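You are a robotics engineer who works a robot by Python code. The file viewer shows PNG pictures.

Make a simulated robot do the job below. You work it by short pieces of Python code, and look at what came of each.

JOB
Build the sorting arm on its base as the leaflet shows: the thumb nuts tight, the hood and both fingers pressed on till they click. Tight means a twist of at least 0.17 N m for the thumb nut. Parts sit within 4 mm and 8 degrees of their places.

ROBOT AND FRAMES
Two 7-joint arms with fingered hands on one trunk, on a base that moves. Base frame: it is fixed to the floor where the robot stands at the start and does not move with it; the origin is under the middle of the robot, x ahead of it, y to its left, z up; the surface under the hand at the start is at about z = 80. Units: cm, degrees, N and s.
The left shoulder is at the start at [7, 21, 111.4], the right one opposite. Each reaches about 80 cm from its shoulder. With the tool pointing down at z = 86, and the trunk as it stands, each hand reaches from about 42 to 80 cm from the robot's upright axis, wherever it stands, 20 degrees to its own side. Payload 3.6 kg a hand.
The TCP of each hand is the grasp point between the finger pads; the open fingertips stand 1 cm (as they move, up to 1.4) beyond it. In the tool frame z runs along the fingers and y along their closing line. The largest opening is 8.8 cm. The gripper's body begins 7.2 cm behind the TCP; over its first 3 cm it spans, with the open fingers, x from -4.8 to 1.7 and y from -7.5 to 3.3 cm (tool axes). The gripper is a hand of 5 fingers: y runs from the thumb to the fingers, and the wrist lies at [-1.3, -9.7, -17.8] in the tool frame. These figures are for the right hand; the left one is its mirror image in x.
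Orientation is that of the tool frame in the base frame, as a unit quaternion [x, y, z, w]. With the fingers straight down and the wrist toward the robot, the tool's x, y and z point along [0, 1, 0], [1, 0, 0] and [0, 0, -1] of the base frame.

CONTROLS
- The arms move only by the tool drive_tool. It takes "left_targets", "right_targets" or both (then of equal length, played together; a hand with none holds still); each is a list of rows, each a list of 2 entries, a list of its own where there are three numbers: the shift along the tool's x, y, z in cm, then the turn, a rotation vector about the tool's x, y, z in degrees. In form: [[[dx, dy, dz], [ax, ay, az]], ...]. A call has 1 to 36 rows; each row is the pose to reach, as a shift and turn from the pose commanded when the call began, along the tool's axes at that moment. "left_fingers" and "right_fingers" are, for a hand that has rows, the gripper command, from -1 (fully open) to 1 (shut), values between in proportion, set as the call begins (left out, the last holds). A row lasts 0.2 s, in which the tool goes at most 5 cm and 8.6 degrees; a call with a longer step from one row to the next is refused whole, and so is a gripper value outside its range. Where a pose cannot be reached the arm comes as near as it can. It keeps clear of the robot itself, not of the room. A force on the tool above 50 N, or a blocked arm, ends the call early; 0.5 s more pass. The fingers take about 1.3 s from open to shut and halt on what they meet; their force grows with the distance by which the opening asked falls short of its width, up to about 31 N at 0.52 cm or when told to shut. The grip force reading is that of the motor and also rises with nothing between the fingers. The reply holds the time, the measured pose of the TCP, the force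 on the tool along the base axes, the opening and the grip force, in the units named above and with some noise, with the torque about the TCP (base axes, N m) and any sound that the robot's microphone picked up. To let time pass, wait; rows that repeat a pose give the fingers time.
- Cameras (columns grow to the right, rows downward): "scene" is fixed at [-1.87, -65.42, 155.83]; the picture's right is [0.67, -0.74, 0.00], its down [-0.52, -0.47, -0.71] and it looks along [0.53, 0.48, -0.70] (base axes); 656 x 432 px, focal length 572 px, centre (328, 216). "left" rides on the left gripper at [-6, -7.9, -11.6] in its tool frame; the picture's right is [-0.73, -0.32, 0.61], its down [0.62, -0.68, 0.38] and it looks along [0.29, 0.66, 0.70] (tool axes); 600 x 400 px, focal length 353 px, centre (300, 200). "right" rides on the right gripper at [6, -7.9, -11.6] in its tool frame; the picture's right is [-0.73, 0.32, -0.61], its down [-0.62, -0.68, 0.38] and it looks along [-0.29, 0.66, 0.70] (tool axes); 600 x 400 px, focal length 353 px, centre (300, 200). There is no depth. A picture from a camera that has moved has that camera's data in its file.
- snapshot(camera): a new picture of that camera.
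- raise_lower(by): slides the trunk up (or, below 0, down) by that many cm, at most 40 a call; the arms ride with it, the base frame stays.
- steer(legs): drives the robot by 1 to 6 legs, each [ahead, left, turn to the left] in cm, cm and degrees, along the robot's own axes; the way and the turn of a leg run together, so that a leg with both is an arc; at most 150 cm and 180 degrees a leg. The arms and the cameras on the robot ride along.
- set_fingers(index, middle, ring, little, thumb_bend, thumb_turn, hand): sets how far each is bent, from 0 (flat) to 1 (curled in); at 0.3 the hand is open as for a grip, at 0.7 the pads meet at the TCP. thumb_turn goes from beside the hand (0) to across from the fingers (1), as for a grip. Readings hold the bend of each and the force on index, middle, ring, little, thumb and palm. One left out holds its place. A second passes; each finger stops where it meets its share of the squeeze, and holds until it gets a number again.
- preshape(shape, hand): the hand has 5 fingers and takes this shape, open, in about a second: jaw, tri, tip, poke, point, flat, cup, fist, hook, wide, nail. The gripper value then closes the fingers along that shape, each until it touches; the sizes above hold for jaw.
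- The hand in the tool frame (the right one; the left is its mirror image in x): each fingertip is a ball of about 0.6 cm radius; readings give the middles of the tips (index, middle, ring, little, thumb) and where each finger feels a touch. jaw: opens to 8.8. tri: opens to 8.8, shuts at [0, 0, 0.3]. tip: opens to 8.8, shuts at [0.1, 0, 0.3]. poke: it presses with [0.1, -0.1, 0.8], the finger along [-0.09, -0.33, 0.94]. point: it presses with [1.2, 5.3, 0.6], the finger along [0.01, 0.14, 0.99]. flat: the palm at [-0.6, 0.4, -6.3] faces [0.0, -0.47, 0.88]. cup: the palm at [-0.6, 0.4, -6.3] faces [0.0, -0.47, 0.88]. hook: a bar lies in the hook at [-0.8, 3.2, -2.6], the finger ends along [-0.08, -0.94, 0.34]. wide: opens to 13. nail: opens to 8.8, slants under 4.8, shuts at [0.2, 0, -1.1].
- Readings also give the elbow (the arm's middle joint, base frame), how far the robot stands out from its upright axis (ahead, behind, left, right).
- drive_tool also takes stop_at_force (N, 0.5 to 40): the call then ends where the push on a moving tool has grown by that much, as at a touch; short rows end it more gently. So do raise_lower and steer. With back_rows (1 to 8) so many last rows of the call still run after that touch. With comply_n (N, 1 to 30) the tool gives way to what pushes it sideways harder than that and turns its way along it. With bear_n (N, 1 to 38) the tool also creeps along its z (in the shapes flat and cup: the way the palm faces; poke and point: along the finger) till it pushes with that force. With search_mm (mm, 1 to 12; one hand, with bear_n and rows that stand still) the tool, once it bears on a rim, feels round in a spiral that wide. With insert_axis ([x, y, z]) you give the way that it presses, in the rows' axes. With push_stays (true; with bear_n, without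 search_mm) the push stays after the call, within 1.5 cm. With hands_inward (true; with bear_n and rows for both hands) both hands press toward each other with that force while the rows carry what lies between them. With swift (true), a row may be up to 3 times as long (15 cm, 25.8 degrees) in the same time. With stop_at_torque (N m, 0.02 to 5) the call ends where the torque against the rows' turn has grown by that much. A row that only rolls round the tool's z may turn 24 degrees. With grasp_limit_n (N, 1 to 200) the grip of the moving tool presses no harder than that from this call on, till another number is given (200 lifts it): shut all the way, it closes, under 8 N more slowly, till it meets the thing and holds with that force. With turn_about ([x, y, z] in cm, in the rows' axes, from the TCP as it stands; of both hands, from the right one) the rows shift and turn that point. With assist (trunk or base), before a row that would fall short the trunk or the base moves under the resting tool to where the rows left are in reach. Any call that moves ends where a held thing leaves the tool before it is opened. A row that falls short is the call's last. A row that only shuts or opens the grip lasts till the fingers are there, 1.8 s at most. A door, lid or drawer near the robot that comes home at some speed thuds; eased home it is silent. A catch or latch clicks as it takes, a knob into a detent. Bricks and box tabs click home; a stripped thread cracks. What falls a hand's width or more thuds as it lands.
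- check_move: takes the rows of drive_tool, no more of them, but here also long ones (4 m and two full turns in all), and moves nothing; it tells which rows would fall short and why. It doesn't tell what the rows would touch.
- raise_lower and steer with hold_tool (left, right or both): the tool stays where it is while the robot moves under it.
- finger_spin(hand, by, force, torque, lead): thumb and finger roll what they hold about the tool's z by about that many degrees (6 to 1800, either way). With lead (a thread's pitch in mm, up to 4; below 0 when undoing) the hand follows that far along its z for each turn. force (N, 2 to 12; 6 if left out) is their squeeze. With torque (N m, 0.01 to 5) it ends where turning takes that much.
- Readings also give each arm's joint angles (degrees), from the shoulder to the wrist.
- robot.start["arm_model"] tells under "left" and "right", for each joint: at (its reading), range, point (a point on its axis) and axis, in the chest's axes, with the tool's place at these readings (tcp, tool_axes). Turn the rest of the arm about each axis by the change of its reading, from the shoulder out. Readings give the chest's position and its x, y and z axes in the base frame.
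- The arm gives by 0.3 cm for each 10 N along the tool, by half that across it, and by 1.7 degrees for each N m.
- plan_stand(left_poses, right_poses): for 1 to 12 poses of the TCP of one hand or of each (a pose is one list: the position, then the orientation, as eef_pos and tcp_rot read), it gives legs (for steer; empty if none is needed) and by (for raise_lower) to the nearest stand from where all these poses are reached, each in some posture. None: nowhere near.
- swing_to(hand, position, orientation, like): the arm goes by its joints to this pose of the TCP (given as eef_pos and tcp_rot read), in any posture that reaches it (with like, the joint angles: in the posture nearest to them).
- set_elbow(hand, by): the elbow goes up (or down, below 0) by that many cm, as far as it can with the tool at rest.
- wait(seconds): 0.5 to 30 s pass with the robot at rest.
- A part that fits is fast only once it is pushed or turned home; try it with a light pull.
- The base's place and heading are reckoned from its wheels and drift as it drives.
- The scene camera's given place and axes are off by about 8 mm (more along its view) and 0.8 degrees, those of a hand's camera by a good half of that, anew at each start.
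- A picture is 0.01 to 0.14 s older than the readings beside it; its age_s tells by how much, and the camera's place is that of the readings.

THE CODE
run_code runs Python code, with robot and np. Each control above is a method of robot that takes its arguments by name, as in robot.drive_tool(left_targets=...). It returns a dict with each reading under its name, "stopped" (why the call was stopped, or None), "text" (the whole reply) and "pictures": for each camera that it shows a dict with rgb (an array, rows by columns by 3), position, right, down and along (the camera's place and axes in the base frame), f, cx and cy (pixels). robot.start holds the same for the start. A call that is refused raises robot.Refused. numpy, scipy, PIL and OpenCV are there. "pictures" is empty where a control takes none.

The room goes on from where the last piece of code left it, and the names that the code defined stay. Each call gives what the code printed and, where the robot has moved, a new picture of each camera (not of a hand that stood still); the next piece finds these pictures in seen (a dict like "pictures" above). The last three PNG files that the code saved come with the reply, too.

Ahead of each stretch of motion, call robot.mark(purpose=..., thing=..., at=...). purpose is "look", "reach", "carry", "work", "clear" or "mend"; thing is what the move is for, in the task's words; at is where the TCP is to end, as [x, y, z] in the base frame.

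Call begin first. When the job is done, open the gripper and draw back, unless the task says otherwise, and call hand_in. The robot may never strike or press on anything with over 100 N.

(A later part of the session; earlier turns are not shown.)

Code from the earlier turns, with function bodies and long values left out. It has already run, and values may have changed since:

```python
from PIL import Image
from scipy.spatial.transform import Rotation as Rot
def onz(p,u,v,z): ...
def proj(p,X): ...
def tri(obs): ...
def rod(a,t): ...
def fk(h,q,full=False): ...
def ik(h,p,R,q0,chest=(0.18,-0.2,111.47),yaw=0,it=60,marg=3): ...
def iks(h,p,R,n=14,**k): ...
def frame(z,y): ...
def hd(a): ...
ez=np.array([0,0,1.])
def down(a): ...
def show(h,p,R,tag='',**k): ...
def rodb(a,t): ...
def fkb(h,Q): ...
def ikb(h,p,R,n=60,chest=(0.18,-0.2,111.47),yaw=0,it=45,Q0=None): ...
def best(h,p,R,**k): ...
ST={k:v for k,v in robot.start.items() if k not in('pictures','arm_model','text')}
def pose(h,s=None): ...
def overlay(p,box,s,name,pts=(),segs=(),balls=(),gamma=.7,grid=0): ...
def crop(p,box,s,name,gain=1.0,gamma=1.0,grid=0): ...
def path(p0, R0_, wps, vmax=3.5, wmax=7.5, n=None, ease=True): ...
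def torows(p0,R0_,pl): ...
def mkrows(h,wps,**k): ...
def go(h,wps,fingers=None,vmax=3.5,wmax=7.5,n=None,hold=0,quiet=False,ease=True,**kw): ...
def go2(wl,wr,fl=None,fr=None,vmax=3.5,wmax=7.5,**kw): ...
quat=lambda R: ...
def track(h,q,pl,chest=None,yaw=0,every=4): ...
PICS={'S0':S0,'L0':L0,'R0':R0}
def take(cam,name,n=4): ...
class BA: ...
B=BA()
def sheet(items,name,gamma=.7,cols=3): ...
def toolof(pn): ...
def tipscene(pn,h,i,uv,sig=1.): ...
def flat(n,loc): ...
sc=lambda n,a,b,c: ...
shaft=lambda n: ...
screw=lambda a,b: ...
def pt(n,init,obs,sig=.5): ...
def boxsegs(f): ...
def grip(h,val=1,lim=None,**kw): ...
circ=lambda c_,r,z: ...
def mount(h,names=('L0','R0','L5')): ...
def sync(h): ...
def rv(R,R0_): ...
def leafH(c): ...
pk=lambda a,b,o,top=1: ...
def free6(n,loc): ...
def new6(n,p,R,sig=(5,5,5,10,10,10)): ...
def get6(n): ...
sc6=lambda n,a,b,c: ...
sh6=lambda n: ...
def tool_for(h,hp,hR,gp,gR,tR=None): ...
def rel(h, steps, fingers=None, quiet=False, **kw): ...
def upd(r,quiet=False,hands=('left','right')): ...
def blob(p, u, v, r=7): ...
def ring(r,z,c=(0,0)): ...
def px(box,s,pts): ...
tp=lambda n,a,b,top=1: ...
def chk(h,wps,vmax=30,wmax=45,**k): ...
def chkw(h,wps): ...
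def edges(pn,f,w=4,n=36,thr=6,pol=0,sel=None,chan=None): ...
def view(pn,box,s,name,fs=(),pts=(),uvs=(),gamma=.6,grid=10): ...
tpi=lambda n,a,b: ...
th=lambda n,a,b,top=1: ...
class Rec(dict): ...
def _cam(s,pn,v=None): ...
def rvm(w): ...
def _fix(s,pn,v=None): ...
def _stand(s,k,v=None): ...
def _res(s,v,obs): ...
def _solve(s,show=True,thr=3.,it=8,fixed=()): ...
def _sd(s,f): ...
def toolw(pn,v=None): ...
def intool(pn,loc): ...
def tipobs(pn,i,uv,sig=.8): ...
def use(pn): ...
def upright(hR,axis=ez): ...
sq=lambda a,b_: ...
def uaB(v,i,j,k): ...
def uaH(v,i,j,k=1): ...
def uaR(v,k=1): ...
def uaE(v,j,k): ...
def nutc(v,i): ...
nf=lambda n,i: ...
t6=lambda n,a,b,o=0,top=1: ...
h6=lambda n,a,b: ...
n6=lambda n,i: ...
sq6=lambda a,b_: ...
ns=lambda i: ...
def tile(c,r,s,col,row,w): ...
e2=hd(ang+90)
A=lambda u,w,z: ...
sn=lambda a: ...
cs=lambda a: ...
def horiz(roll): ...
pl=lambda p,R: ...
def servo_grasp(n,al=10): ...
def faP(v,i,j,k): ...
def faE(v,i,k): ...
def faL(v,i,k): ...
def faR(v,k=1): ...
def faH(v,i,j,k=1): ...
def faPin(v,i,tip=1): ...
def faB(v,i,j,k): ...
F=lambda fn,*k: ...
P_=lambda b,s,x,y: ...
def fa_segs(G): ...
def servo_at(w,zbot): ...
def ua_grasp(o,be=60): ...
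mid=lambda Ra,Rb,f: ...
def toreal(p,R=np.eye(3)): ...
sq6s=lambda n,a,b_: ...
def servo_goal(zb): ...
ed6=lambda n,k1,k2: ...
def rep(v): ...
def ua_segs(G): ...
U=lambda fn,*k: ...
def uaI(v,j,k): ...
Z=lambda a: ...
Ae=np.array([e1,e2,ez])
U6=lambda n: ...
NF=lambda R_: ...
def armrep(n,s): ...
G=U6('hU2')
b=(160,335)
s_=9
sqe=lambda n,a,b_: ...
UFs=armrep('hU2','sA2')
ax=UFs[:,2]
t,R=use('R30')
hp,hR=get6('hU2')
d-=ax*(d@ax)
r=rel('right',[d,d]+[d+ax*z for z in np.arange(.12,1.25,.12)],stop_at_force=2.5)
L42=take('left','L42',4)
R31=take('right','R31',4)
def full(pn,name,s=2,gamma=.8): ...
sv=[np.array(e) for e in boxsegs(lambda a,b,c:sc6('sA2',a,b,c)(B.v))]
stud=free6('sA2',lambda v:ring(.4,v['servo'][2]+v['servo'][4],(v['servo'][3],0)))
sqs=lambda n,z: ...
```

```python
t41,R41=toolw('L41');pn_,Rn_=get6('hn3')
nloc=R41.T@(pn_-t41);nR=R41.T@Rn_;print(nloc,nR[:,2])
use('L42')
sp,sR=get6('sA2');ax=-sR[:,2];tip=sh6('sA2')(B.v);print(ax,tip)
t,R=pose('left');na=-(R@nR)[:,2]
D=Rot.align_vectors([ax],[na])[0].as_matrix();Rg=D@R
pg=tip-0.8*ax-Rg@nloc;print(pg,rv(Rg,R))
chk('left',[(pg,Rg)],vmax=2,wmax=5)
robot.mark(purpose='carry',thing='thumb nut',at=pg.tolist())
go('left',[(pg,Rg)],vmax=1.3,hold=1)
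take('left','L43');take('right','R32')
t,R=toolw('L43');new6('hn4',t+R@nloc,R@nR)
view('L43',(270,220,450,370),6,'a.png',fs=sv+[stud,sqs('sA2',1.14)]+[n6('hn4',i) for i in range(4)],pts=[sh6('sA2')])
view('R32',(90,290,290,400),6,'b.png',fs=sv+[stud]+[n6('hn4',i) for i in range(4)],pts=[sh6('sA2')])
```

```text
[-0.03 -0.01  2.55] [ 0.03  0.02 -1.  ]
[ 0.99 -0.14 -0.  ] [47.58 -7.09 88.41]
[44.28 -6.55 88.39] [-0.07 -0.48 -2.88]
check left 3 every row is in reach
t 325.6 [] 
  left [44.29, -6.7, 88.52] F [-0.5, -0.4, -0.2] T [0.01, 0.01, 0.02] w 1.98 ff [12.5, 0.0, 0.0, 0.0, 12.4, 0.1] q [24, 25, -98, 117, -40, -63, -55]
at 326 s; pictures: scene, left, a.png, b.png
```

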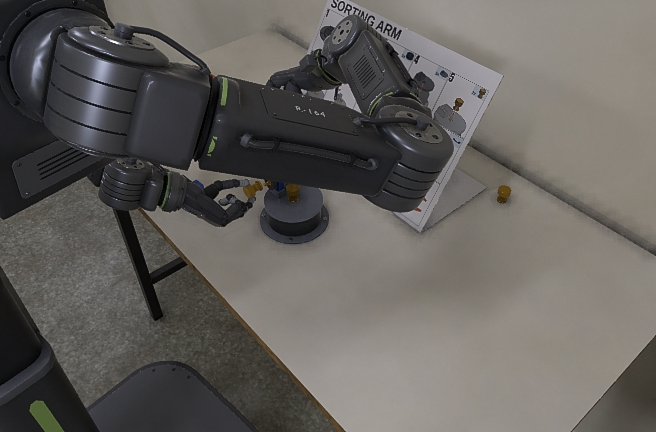

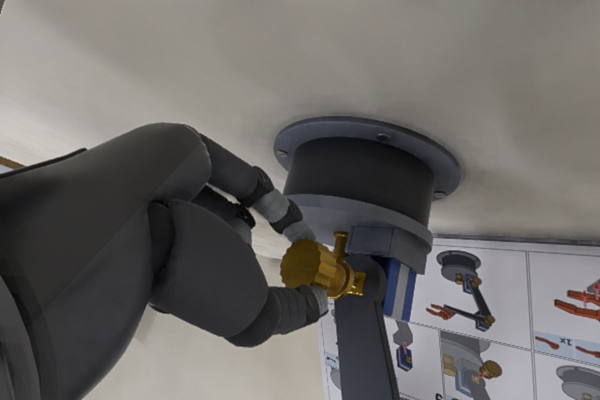

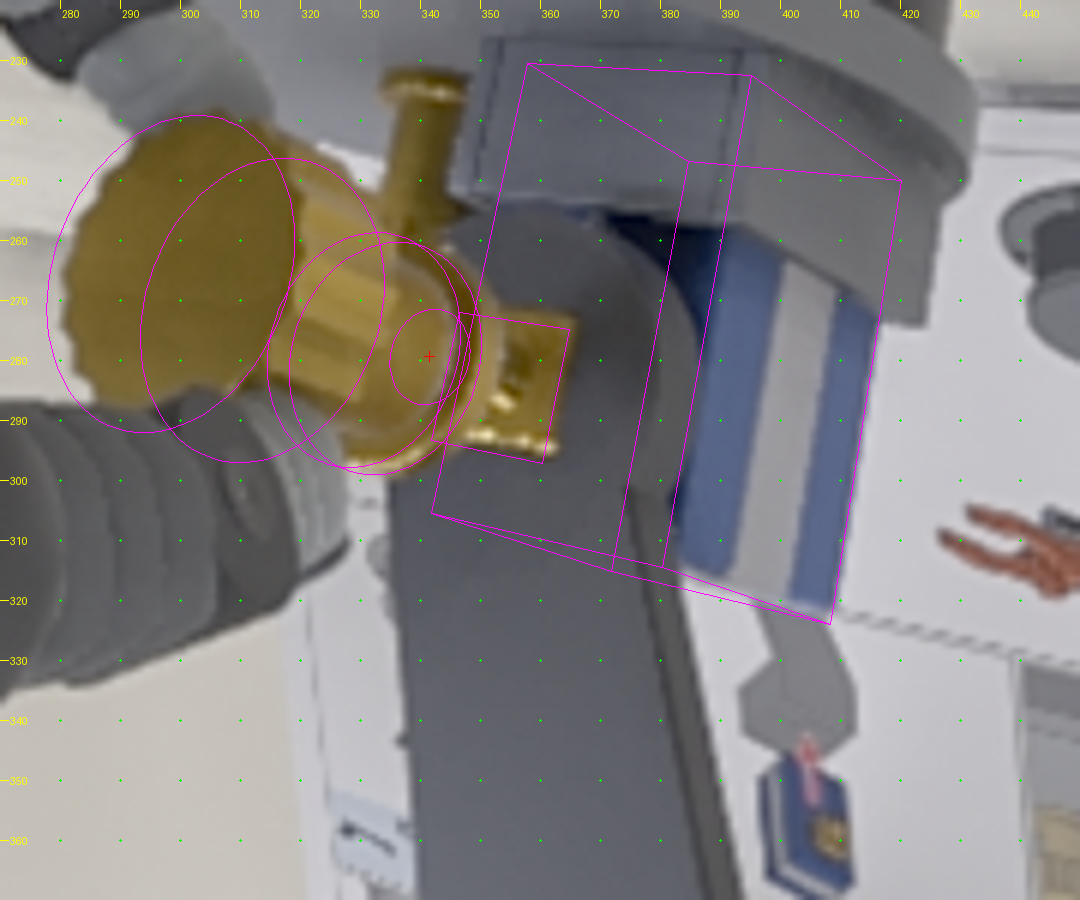

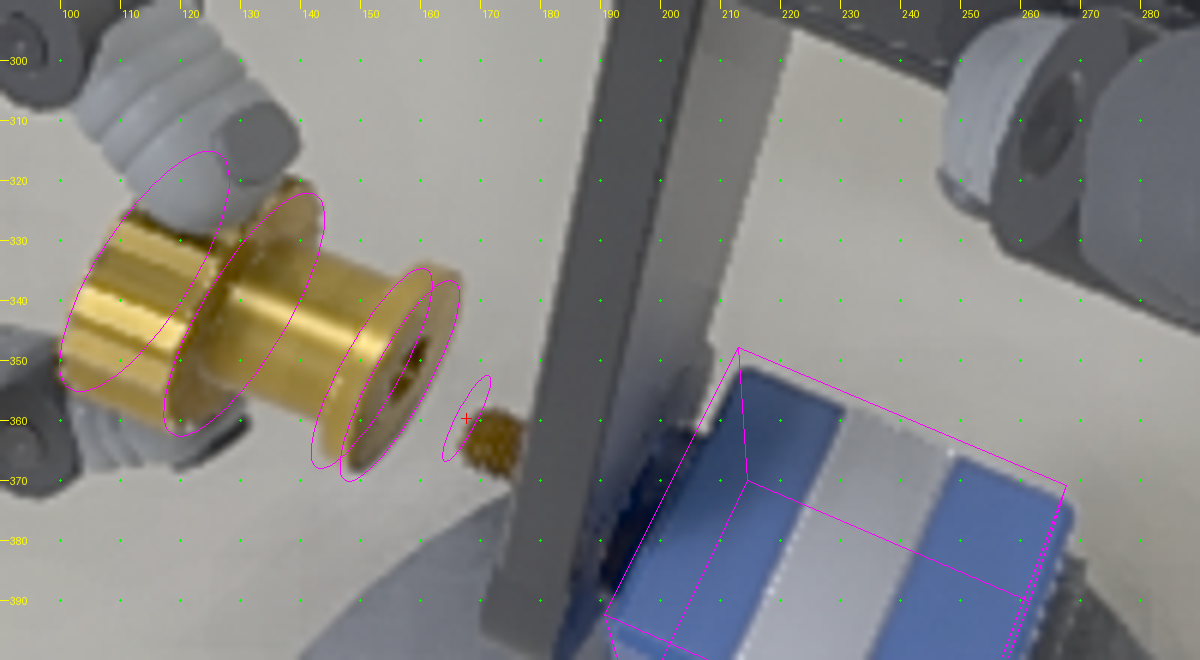

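```python
bL=(270,225,420,335);bR_=(90,305,290,400)
crop(PICS['L43'],bL,8,'a.png',gamma=.6,grid=10);crop(PICS['R32'],bR_,7,'b.png',gamma=.7,grid=10)
print([ (o[0],o[4]) for o in B.obs if o[0] in('L41','R30')])
```

```text
[('L41', 'hU'), ('L41', 'hU'), ('L41', 'hU'), ('L41', 'hU'), ('L41', 'hU'), ('L41', 'hU'), ('L41', 'sA2'), ('L41', 'sA2'), ('L41', 'ts'), ('R30', 'hU'), ('R30', 'hU'), ('R30', 'hU'), ('R30', 'sA2'), ('R30', 'sA2'), ('R30', 'sA2'), ('R30', 'sA2')]
at 326 s; pictures: a.png, b.png
```

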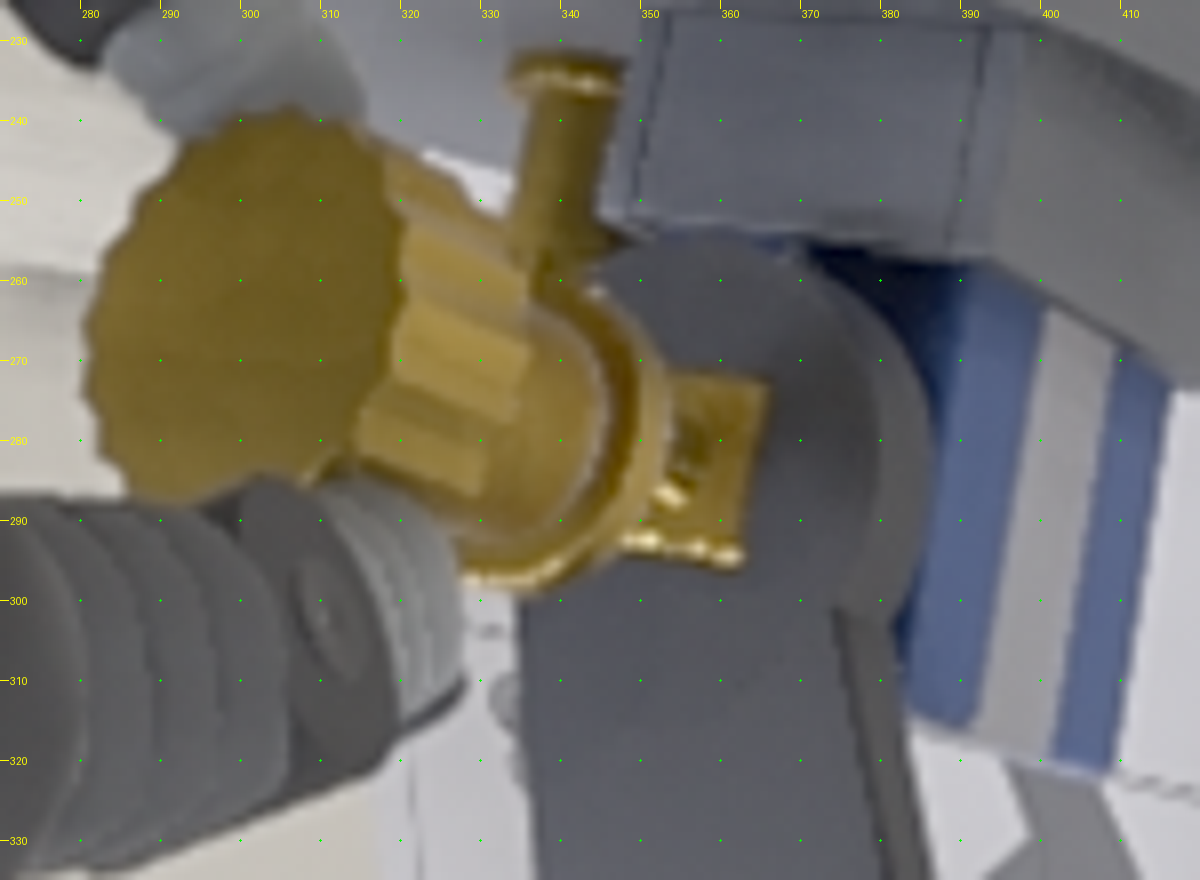

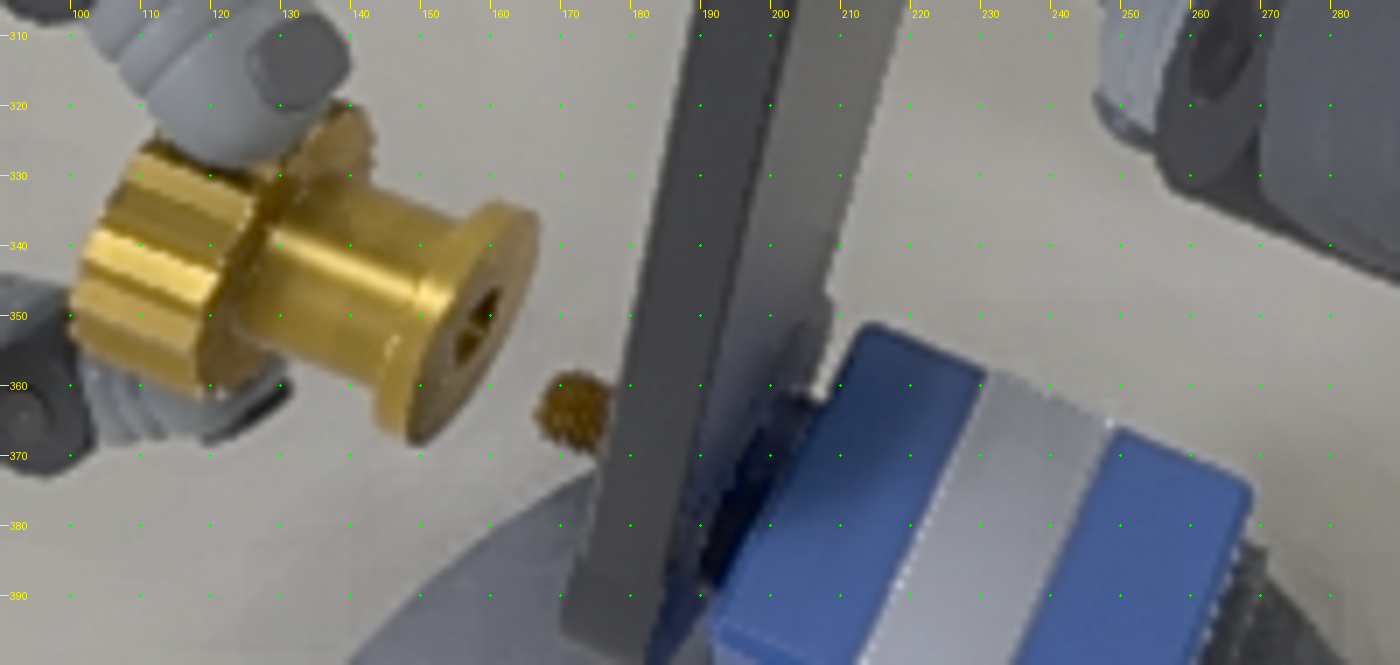

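```python
new6('sA3',*get6('sA2'),sig=(.1,.1,.1,1,1,1))
def nearest(pn,cands,uv):
    c=B.cam(pn);d=[np.linalg.norm(proj(c,f(B.v))-uv) for f in cands];i=int(np.argmin(d));print('  nearest',i,round(d[i],1));return cands[i]
def scs(n): return [sc6(n,a,b,c) for a in(1,-1) for b in(1,-1) for c in(0,1)]
def sqc(n,i,j,z=None): return free6(n,lambda v:[v['servo'][3]+i*v['sq'][0],j*v['sq'][0],v['servo'][2]+v['sq'][1]])
def sqcs(n): return [sqc(n,i,j) for i in(1,-1) for j in(1,-1)]
def axis6(n): return free6(n,lambda v:[[v['servo'][3],0,v['servo'][2]],[v['servo'][3],0,v['servo'][2]+4]])
B.add('L43',n6('hn4',0),px(bL,8,[(290,105),(210,135),(135,205),(88,300),(85,380),(105,460),(398,300),(380,380),(395,220),(350,125)]),.9,'hn4')
B.add('L43',n6('hn4',2),px(bL,8,[(672,420),(660,345),(620,295),(650,500),(600,555)]),.5,'hn4')
B.add('L43',n6('hn4',3),px(bL,8,[(640,410),(620,330),(625,480),(570,555)]),.6,'hn4')
for q in [(770,378),(742,568)]:
    uv=P_(bL,8,*q);B.add('L43',nearest('L43',sqcs('sA3'),uv),uv,.5,'sq')
uv=P_(bL,8,1112,778);B.add('L43',nearest('L43',scs('sA3'),uv),uv,.7,'sc')
B.add('R32',n6('hn4',2),px(bR_,7,[(540,230),(522,300),(480,385),(420,445),(405,425),(425,350),(465,280),(520,213)]),.5,'hn4')
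B.add('R32',free6('hn4',[0,0,0]),P_(bR_,7,477,327),.4,'hole')
B.add('R32',n6('hn4',1),px(bR_,7,[(372,130),(345,100),(205,398),(198,360),(225,280)]),.9,'hn4')
B.add('R32',n6('hn4',0),px(bR_,7,[(70,315),(88,240),(135,155)]),.9,'hn4')
B.add('R32',axis6('sA3'),px(bR_,7,[(575,412)]),.35,'axis')
for q in [(866,317),(1260,487),(706,630)]:
    uv=P_(bR_,7,*q);B.add('R32',nearest('R32',scs('sA3'),uv),uv,.7,'sc')
B.solve(show=['hn4','sA3','p_L43','p_R32'])
print(B.est(lambda v:Ae@(free6('hn4',[0,0,0])(v)-sh6('sA3')(v))))
print(Ae@-get6('hn4')[1][:,2],Ae@-get6('sA3')[1][:,2])
sv3=lambda n:[np.array(e) for e in boxsegs(lambda a,b,c:sc6(n,a,b,c)(B.v))]
view('L43',bL,8,'a.png',fs=sv3('sA3')+[sqs('sA3',1.14)]+[n6('hn4',i) for i in range(4)],pts=[sh6('sA3')])
view('R32',bR_,7,'b.png',fs=sv3('sA3')+[axis6('sA3')]+[n6('hn4',i) for i in range(4)],pts=[sh6('sA3')])
```

```text
  nearest 2 2.9
  nearest 0 2.6
  nearest 0 1.8
  nearest 1 2.5
  nearest 0 4.2
  nearest 3 2.5
hn4 [46.9  -6.76 88.56  3.59 -0.51  2.19] +- [0.06 0.06 0.06 8.89 1.34 0.57]
sA3 [53.2  -7.97 87.29 -0.49 -0.04 -0.47] +- [0.06 0.06 0.06 0.77 0.47 0.37]
p_L43 [-0.02 -0.02  0.05 -0.03 -0.03 -0.03] +- [0.05 0.05 0.05 0.1  0.1  0.09]
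p_R32 [-0.01  0.05 -0.03  0.05  0.    0.  ] +- [0.05 0.05 0.06 0.09 0.09 0.1 ]
rms 0.73 [('S3', 'ua', [2.2, -1.5]), ('R0', 'ua', [3.3, -2.2]), ('S9', 'f', [-2.4, -1.3]), ('L36', 'ts', [2.4, 1.1]), ('R25', 'ua', [1.0, -2.3]), ('L40', 'hU', [3.5, 0.3]), ('L40', 'hU', [3.1, 1.0])]
(array([-0.79,  0.25,  0.2 ]), array([0.03, 0.02, 0.03]))
[1.   0.02 0.  ] [ 1.   -0.02  0.  ]
at 326 s; pictures: a.png, b.png
```

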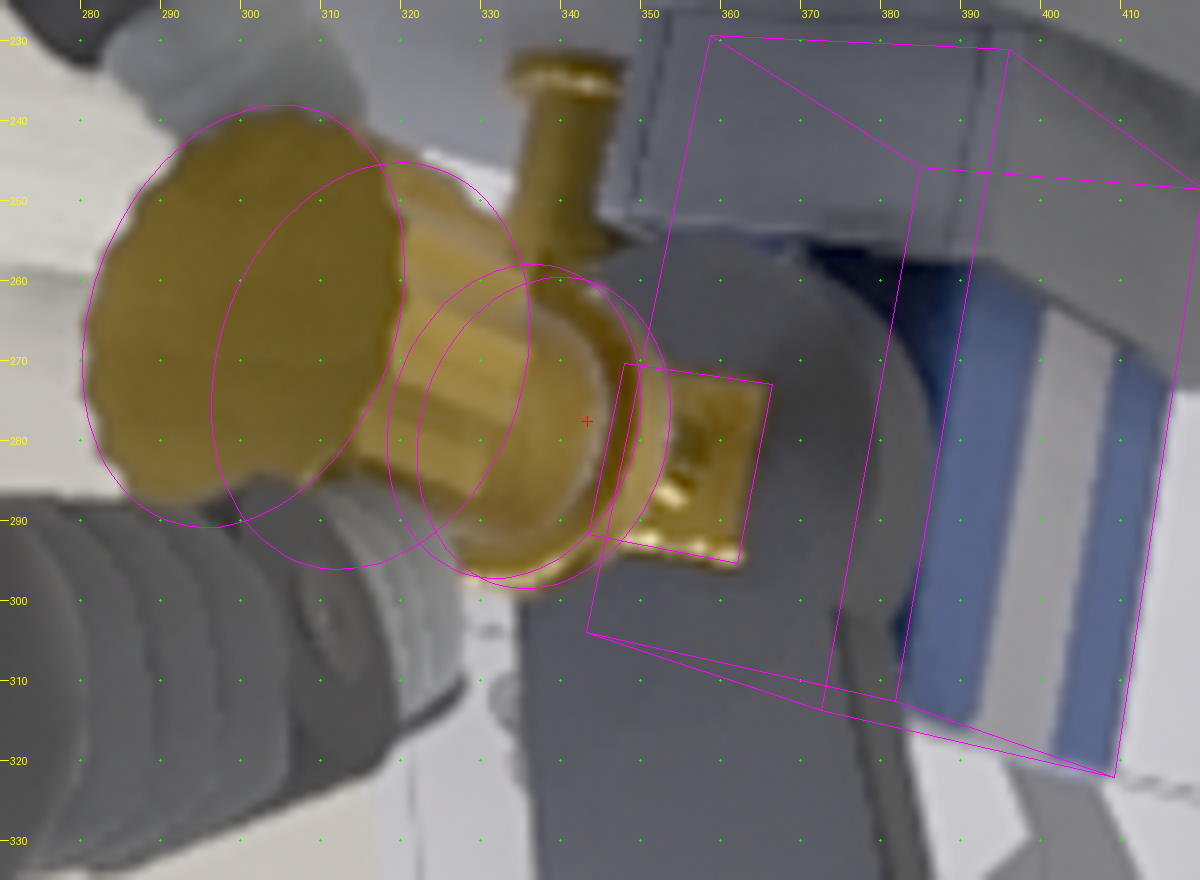

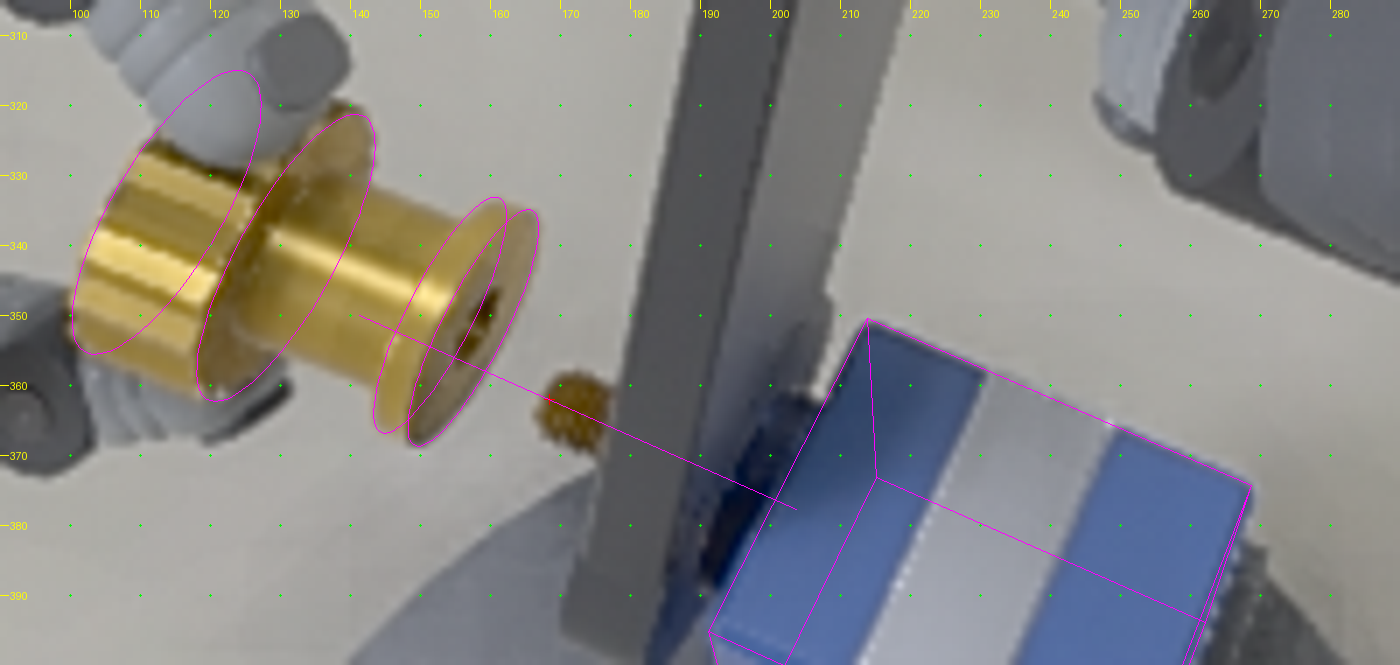

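```python
t,R=use('L43');print(Ae@R[:,2])
off=free6('hn4',[0,0,0])(B.v)-sh6('sA3')(B.v);ax=-get6('sA3')[1][:,2]
lat=-(off-ax*(off@ax));print(Ae@lat)
robot.mark(purpose='carry',thing='thumb nut',at=(t+lat+1.45*ax).tolist())
steps=[lat*.7+.2*ax,lat+.4*ax,lat+.55*ax]+[lat+d*ax for d in np.arange(.7,1.8,.13)]
r=rel('left',steps,stop_at_force=4)
take('left','L44');take('right','R33')
t2,R2=toolw('L44');t0_,R0x=PICS['L43']['tool'];print(Ae@(PICS['L44']['tool'][0]-t0_))
crop(PICS['L44'],bL,8,'a.png',gamma=.6,grid=10);crop(PICS['R33'],bR_,7,'b.png',gamma=.7,grid=10)
```

```text
[ 1.   -0.05  0.01]
[-0.01 -0.23 -0.21]
t 327.8 ["stopped in row 9 (left hand): the force on the tool changed by as much as was asked; the commanded pose now lies on the row's line, as far along as the tool got"] 
  left [44.97, -6.97, 88.27] F [-3.0, 1.0, -0.6] T [0.02, -0.01, 0.05] w 1.89 ff [13.2, 0.0, 0.0, 0.1, 13.6, 0.0] q [25, 24, -97, 115, -40, -62, -54]
[ 0.89 -0.19 -0.28]
at 328 s; pictures: scene, left, a.png, b.png
```

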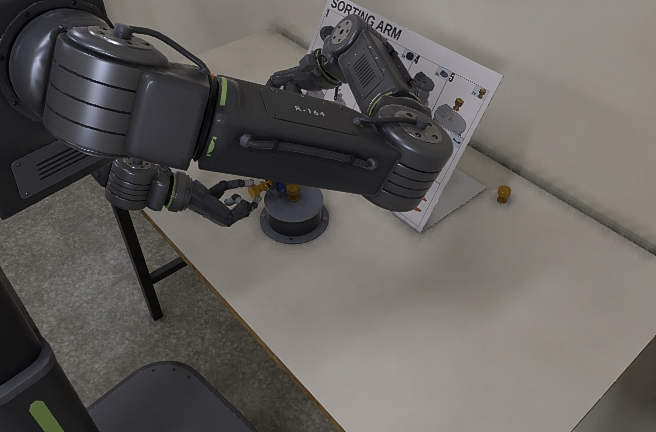

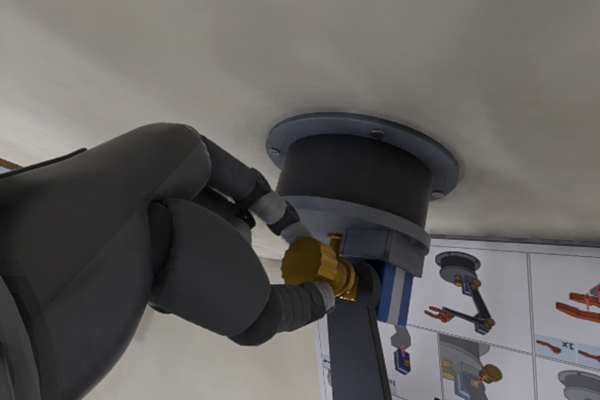

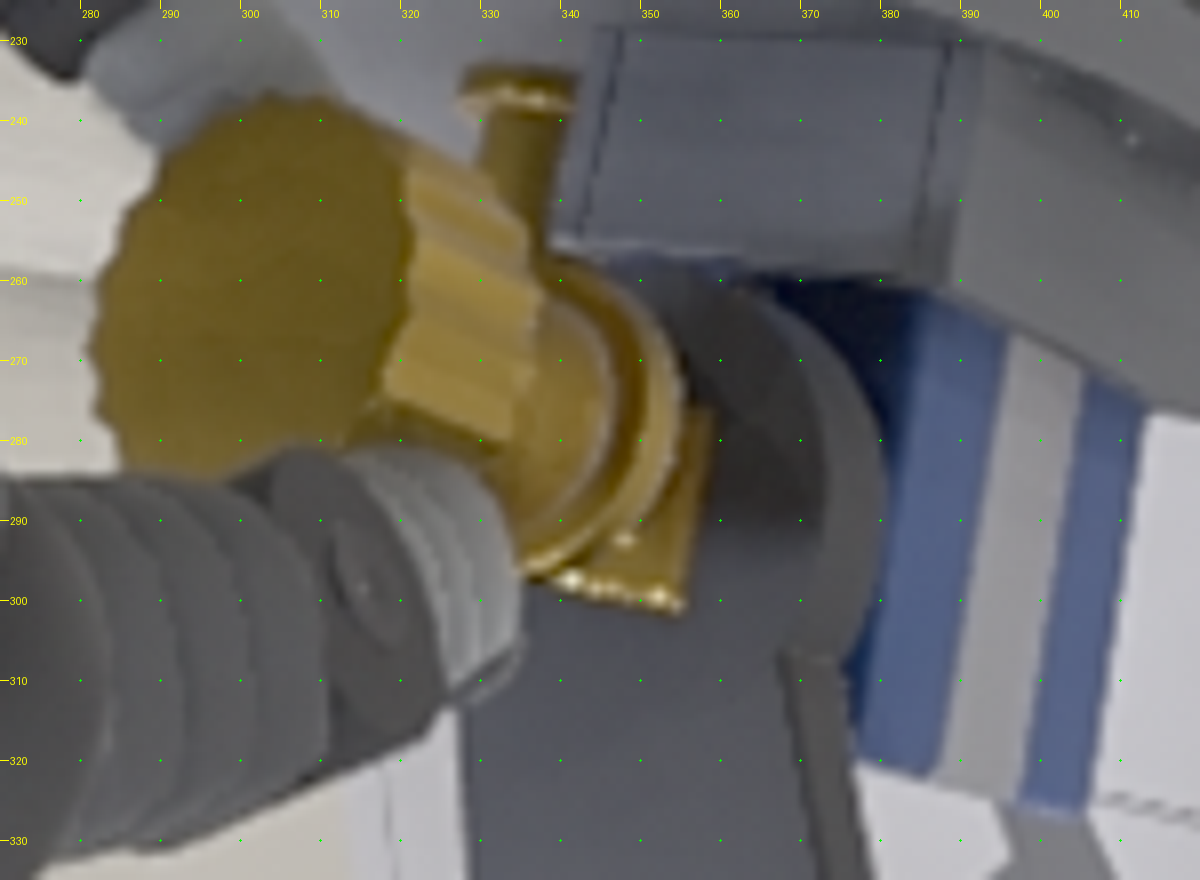

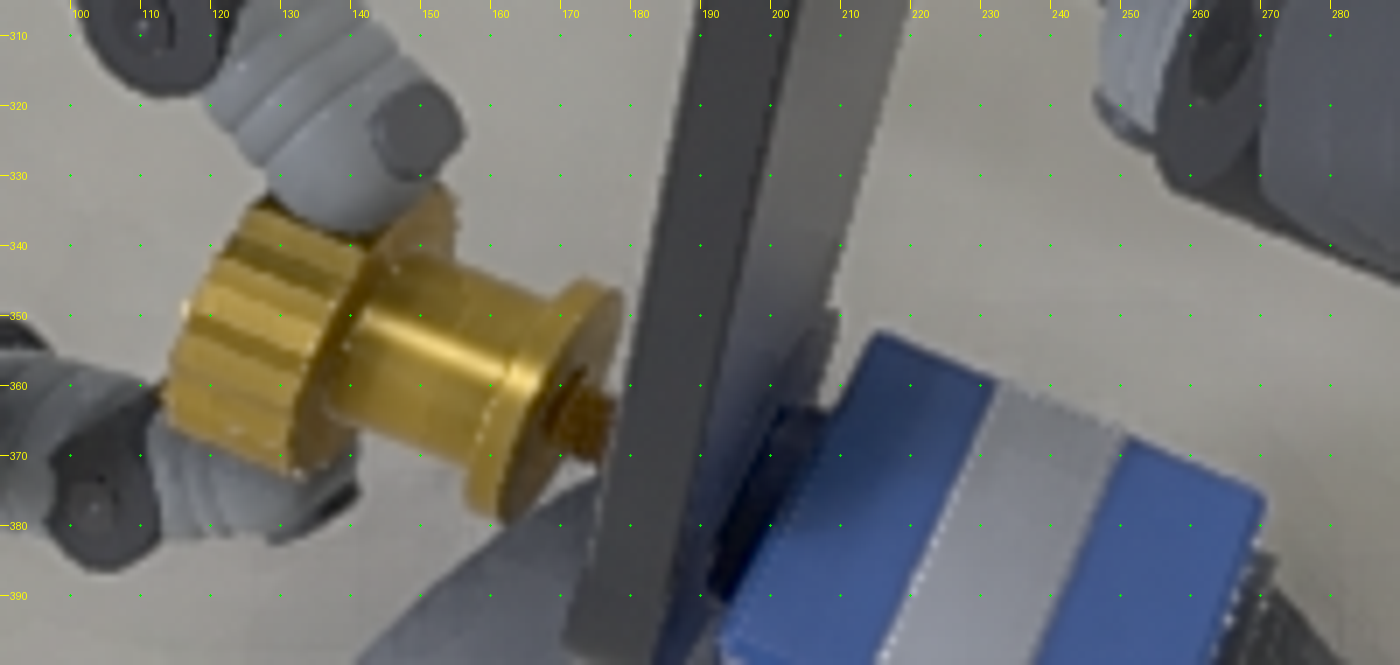

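```python
new6('sA4',*get6('sA3'),sig=(.1,.1,.1,1,1,1))
t43,R43=toolw('L43');p4,R4=get6('hn4');t44,R44=toolw('L44')
new6('hn5',t44+R44@R43.T@(p4-t43),R44@R43.T@R4)
B.add('L44',n6('hn5',0),px(bL,8,[(290,95),(210,115),(135,195),(97,290),(92,360),(112,450),(412,280),(395,370),(408,200),(350,108)]),.9,'hn5')
B.add('L44',n6('hn5',2),px(bL,8,[(683,400),(668,335),(625,280),(665,480),(615,540),(540,580)]),.5,'hn5')
B.add('L44',n6('hn5',3),px(bL,8,[(648,400),(630,320),(630,480),(575,540)]),.6,'hn5')
for q in [(713,410),(685,614)]:
    uv=P_(bL,8,*q);B.add('L44',nearest('L44',sqcs('sA4'),uv),uv,.5,'sq')
uv=P_(bL,8,1088,820);B.add('L44',nearest('L44',scs('sA4'),uv),uv,.7,'sc')
B.add('R33',n6('hn5',2),px(bR_,7,[(622,305),(610,360),(555,470),(505,525),(497,500),(520,420),(555,350),(605,290)]),.5,'hn5')
B.add('R33',n6('hn5',1),px(bR_,7,[(455,215),(435,185),(295,475),(290,440),(320,350)]),.9,'hn5')
B.add('R33',n6('hn5',0),px(bR_,7,[(165,390),(185,315),(235,230)]),.9,'hn5')
B.add('R33',axis6('sA4'),px(bR_,7,[(592,427)]),.35,'axis')
for q in [(878,327),(1272,495),(715,637)]:
    uv=P_(bR_,7,*q);B.add('R33',nearest('R33',scs('sA4'),uv),uv,.7,'sc')
B.solve(show=['hn5','sA4','p_L44','p_R33'])
print(B.est(lambda v:Ae@(free6('hn5',[0,0,0])(v)-sh6('sA4')(v))))
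print(Ae@-get6('hn5')[1][:,2],Ae@-get6('sA4')[1][:,2])
t44,R44=toolw('L44');print(R44.T@(get6('hn5')[0]-t44),R43.T@(p4-t43))
view('L44',bL,8,'a.png',fs=sv3('sA4')+[sqs('sA4',1.14)]+[n6('hn5',i) for i in range(4)],pts=[sh6('sA4'),free6('hn5',[0,0,0])])
view('R33',bR_,7,'b.png',fs=sv3('sA4')+[axis6('sA4')]+[n6('hn5',i) for i in range(4)],pts=[sh6('sA4'),free6('hn5',[0,0,0])])
```

```text
nearest 2 1.0
  nearest 0 3.2
  nearest 0 2.5
  nearest 1 2.3
  nearest 0 3.6
  nearest 3 1.8
hn5 [47.71 -7.   88.16  2.91 -0.37 -0.39] +- [0.06 0.06 0.05 8.76 1.12 0.56]
sA4 [53.28 -8.   87.33 -0.95  0.68  0.21] +- [0.06 0.06 0.06 0.77 0.46 0.36]
p_L44 [-0.02 -0.05  0.01 -0.   -0.01 -0.04] +- [0.05 0.05 0.05 0.1  0.1  0.09]
p_R33 [-0.01  0.06 -0.03  0.06  0.01 -0.01] +- [0.05 0.05 0.06 0.09 0.09 0.1 ]
rms 0.73 [('S3', 'ua', [2.2, -1.5]), ('R0', 'ua', [3.3, -2.2]), ('S9', 'f', [-2.4, -1.3]), ('L36', 'ts', [2.4, 1.1]), ('R25', 'ua', [1.0, -2.3]), ('L40', 'hU', [3.5, 0.3]), ('L40', 'hU', [3.1, 1.0])]
(array([-0.05,  0.14, -0.28]), array([0.03, 0.02, 0.03]))
[1.   0.02 0.  ] [ 1.   -0.02 -0.01]
[-0.31 -0.1   2.5 ] [-0.21 -0.1   2.56]
at 328 s; pictures: a.png, b.png
```

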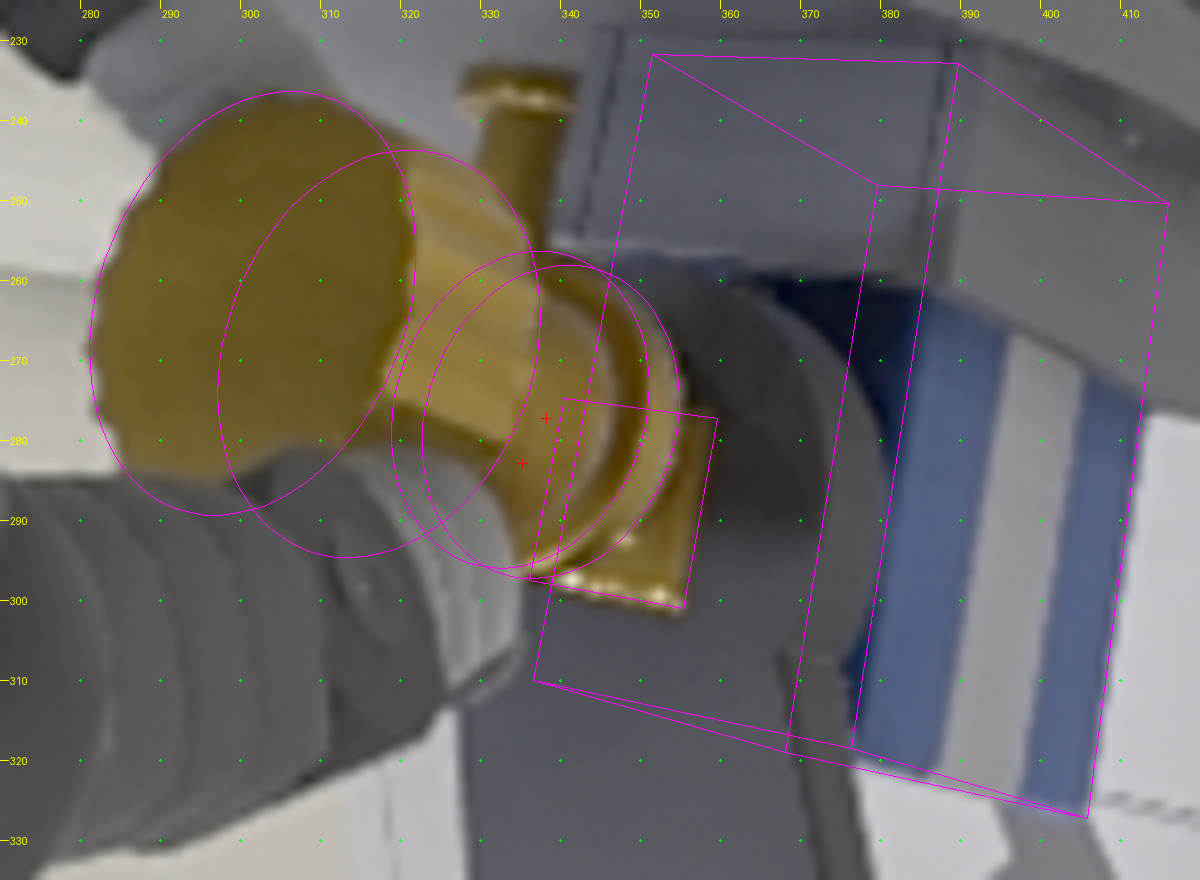

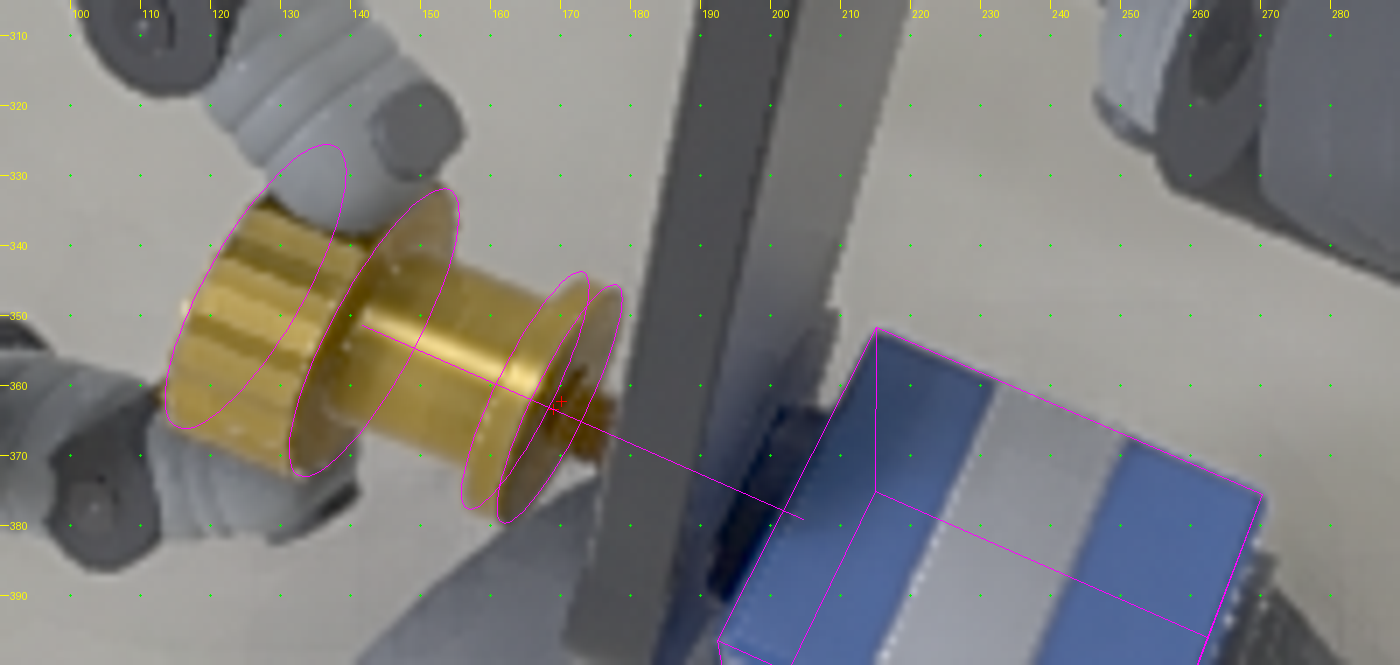

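```python
print(ST['left_fingertips'])
t,R=use('L44');ax=-get6('sA3')[1][:,2]
lat=-.1*e2+.2*ez
robot.mark(purpose='mend',thing='thumb nut',at=(t+lat-.2*ax).tolist())
r=rel('left',[-.2*ax+.3*lat,-.22*ax+lat])
take('left','L45');take('right','R34')
print(Ae@(toolof('L45')[0]-toolof('L44')[0]),ST['left_fingertips'])
t44,R44=toolw('L44');p5,R5=get6('hn5');B.par('p_L45',B.v['p_L44'],np.array([.06,.06,.06,.1,.1,.1]));t45,R45=toolw('L45')
new6('hn6',t45+R45@R44.T@(p5-t44),R45@R44.T@R5)
view('L45',bL,8,'a.png',fs=[sqs('sA3',1.14)]+[n6('hn6',i) for i in range(4)],pts=[sh6('sA3'),free6('hn6',[0,0,0])])
view('R34',bR_,7,'b.png',fs=[axis6('sA3')]+[n6('hn6',i) for i in range(4)],pts=[sh6('sA3'),free6('hn6',[0,0,0])])
print(Ae@(get6('hn6')[0]-sh6('sA3')(B.v)))
```

```text
[[-0.32, 1.37, 0.39], [0.65, -0.22, -4.91], [2.09, -0.38, -5.51], [3.11, -0.35, -5.92], [-0.11, -1.56, 0.26]]
t 328.8 [] 
  left [44.95, -7.06, 88.43] F [-0.5, 0.3, -0.2] T [0.01, 0.02, 0.0] w 1.87 ff [12.6, 0.0, 0.0, 0.0, 12.4, 0.0] q [25, 24, -97, 116, -40, -62, -55]
[-0.12 -0.18  0.2 ] [[-0.32, 1.37, 0.39], [0.65, -0.22, -4.91], [2.09, -0.38, -5.51], [3.11, -0.35, -5.92], [-0.24, -1.56, 0.18]]
[-0.11 -0.07  0.01]
at 329 s; pictures: scene, a.png, b.png
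```

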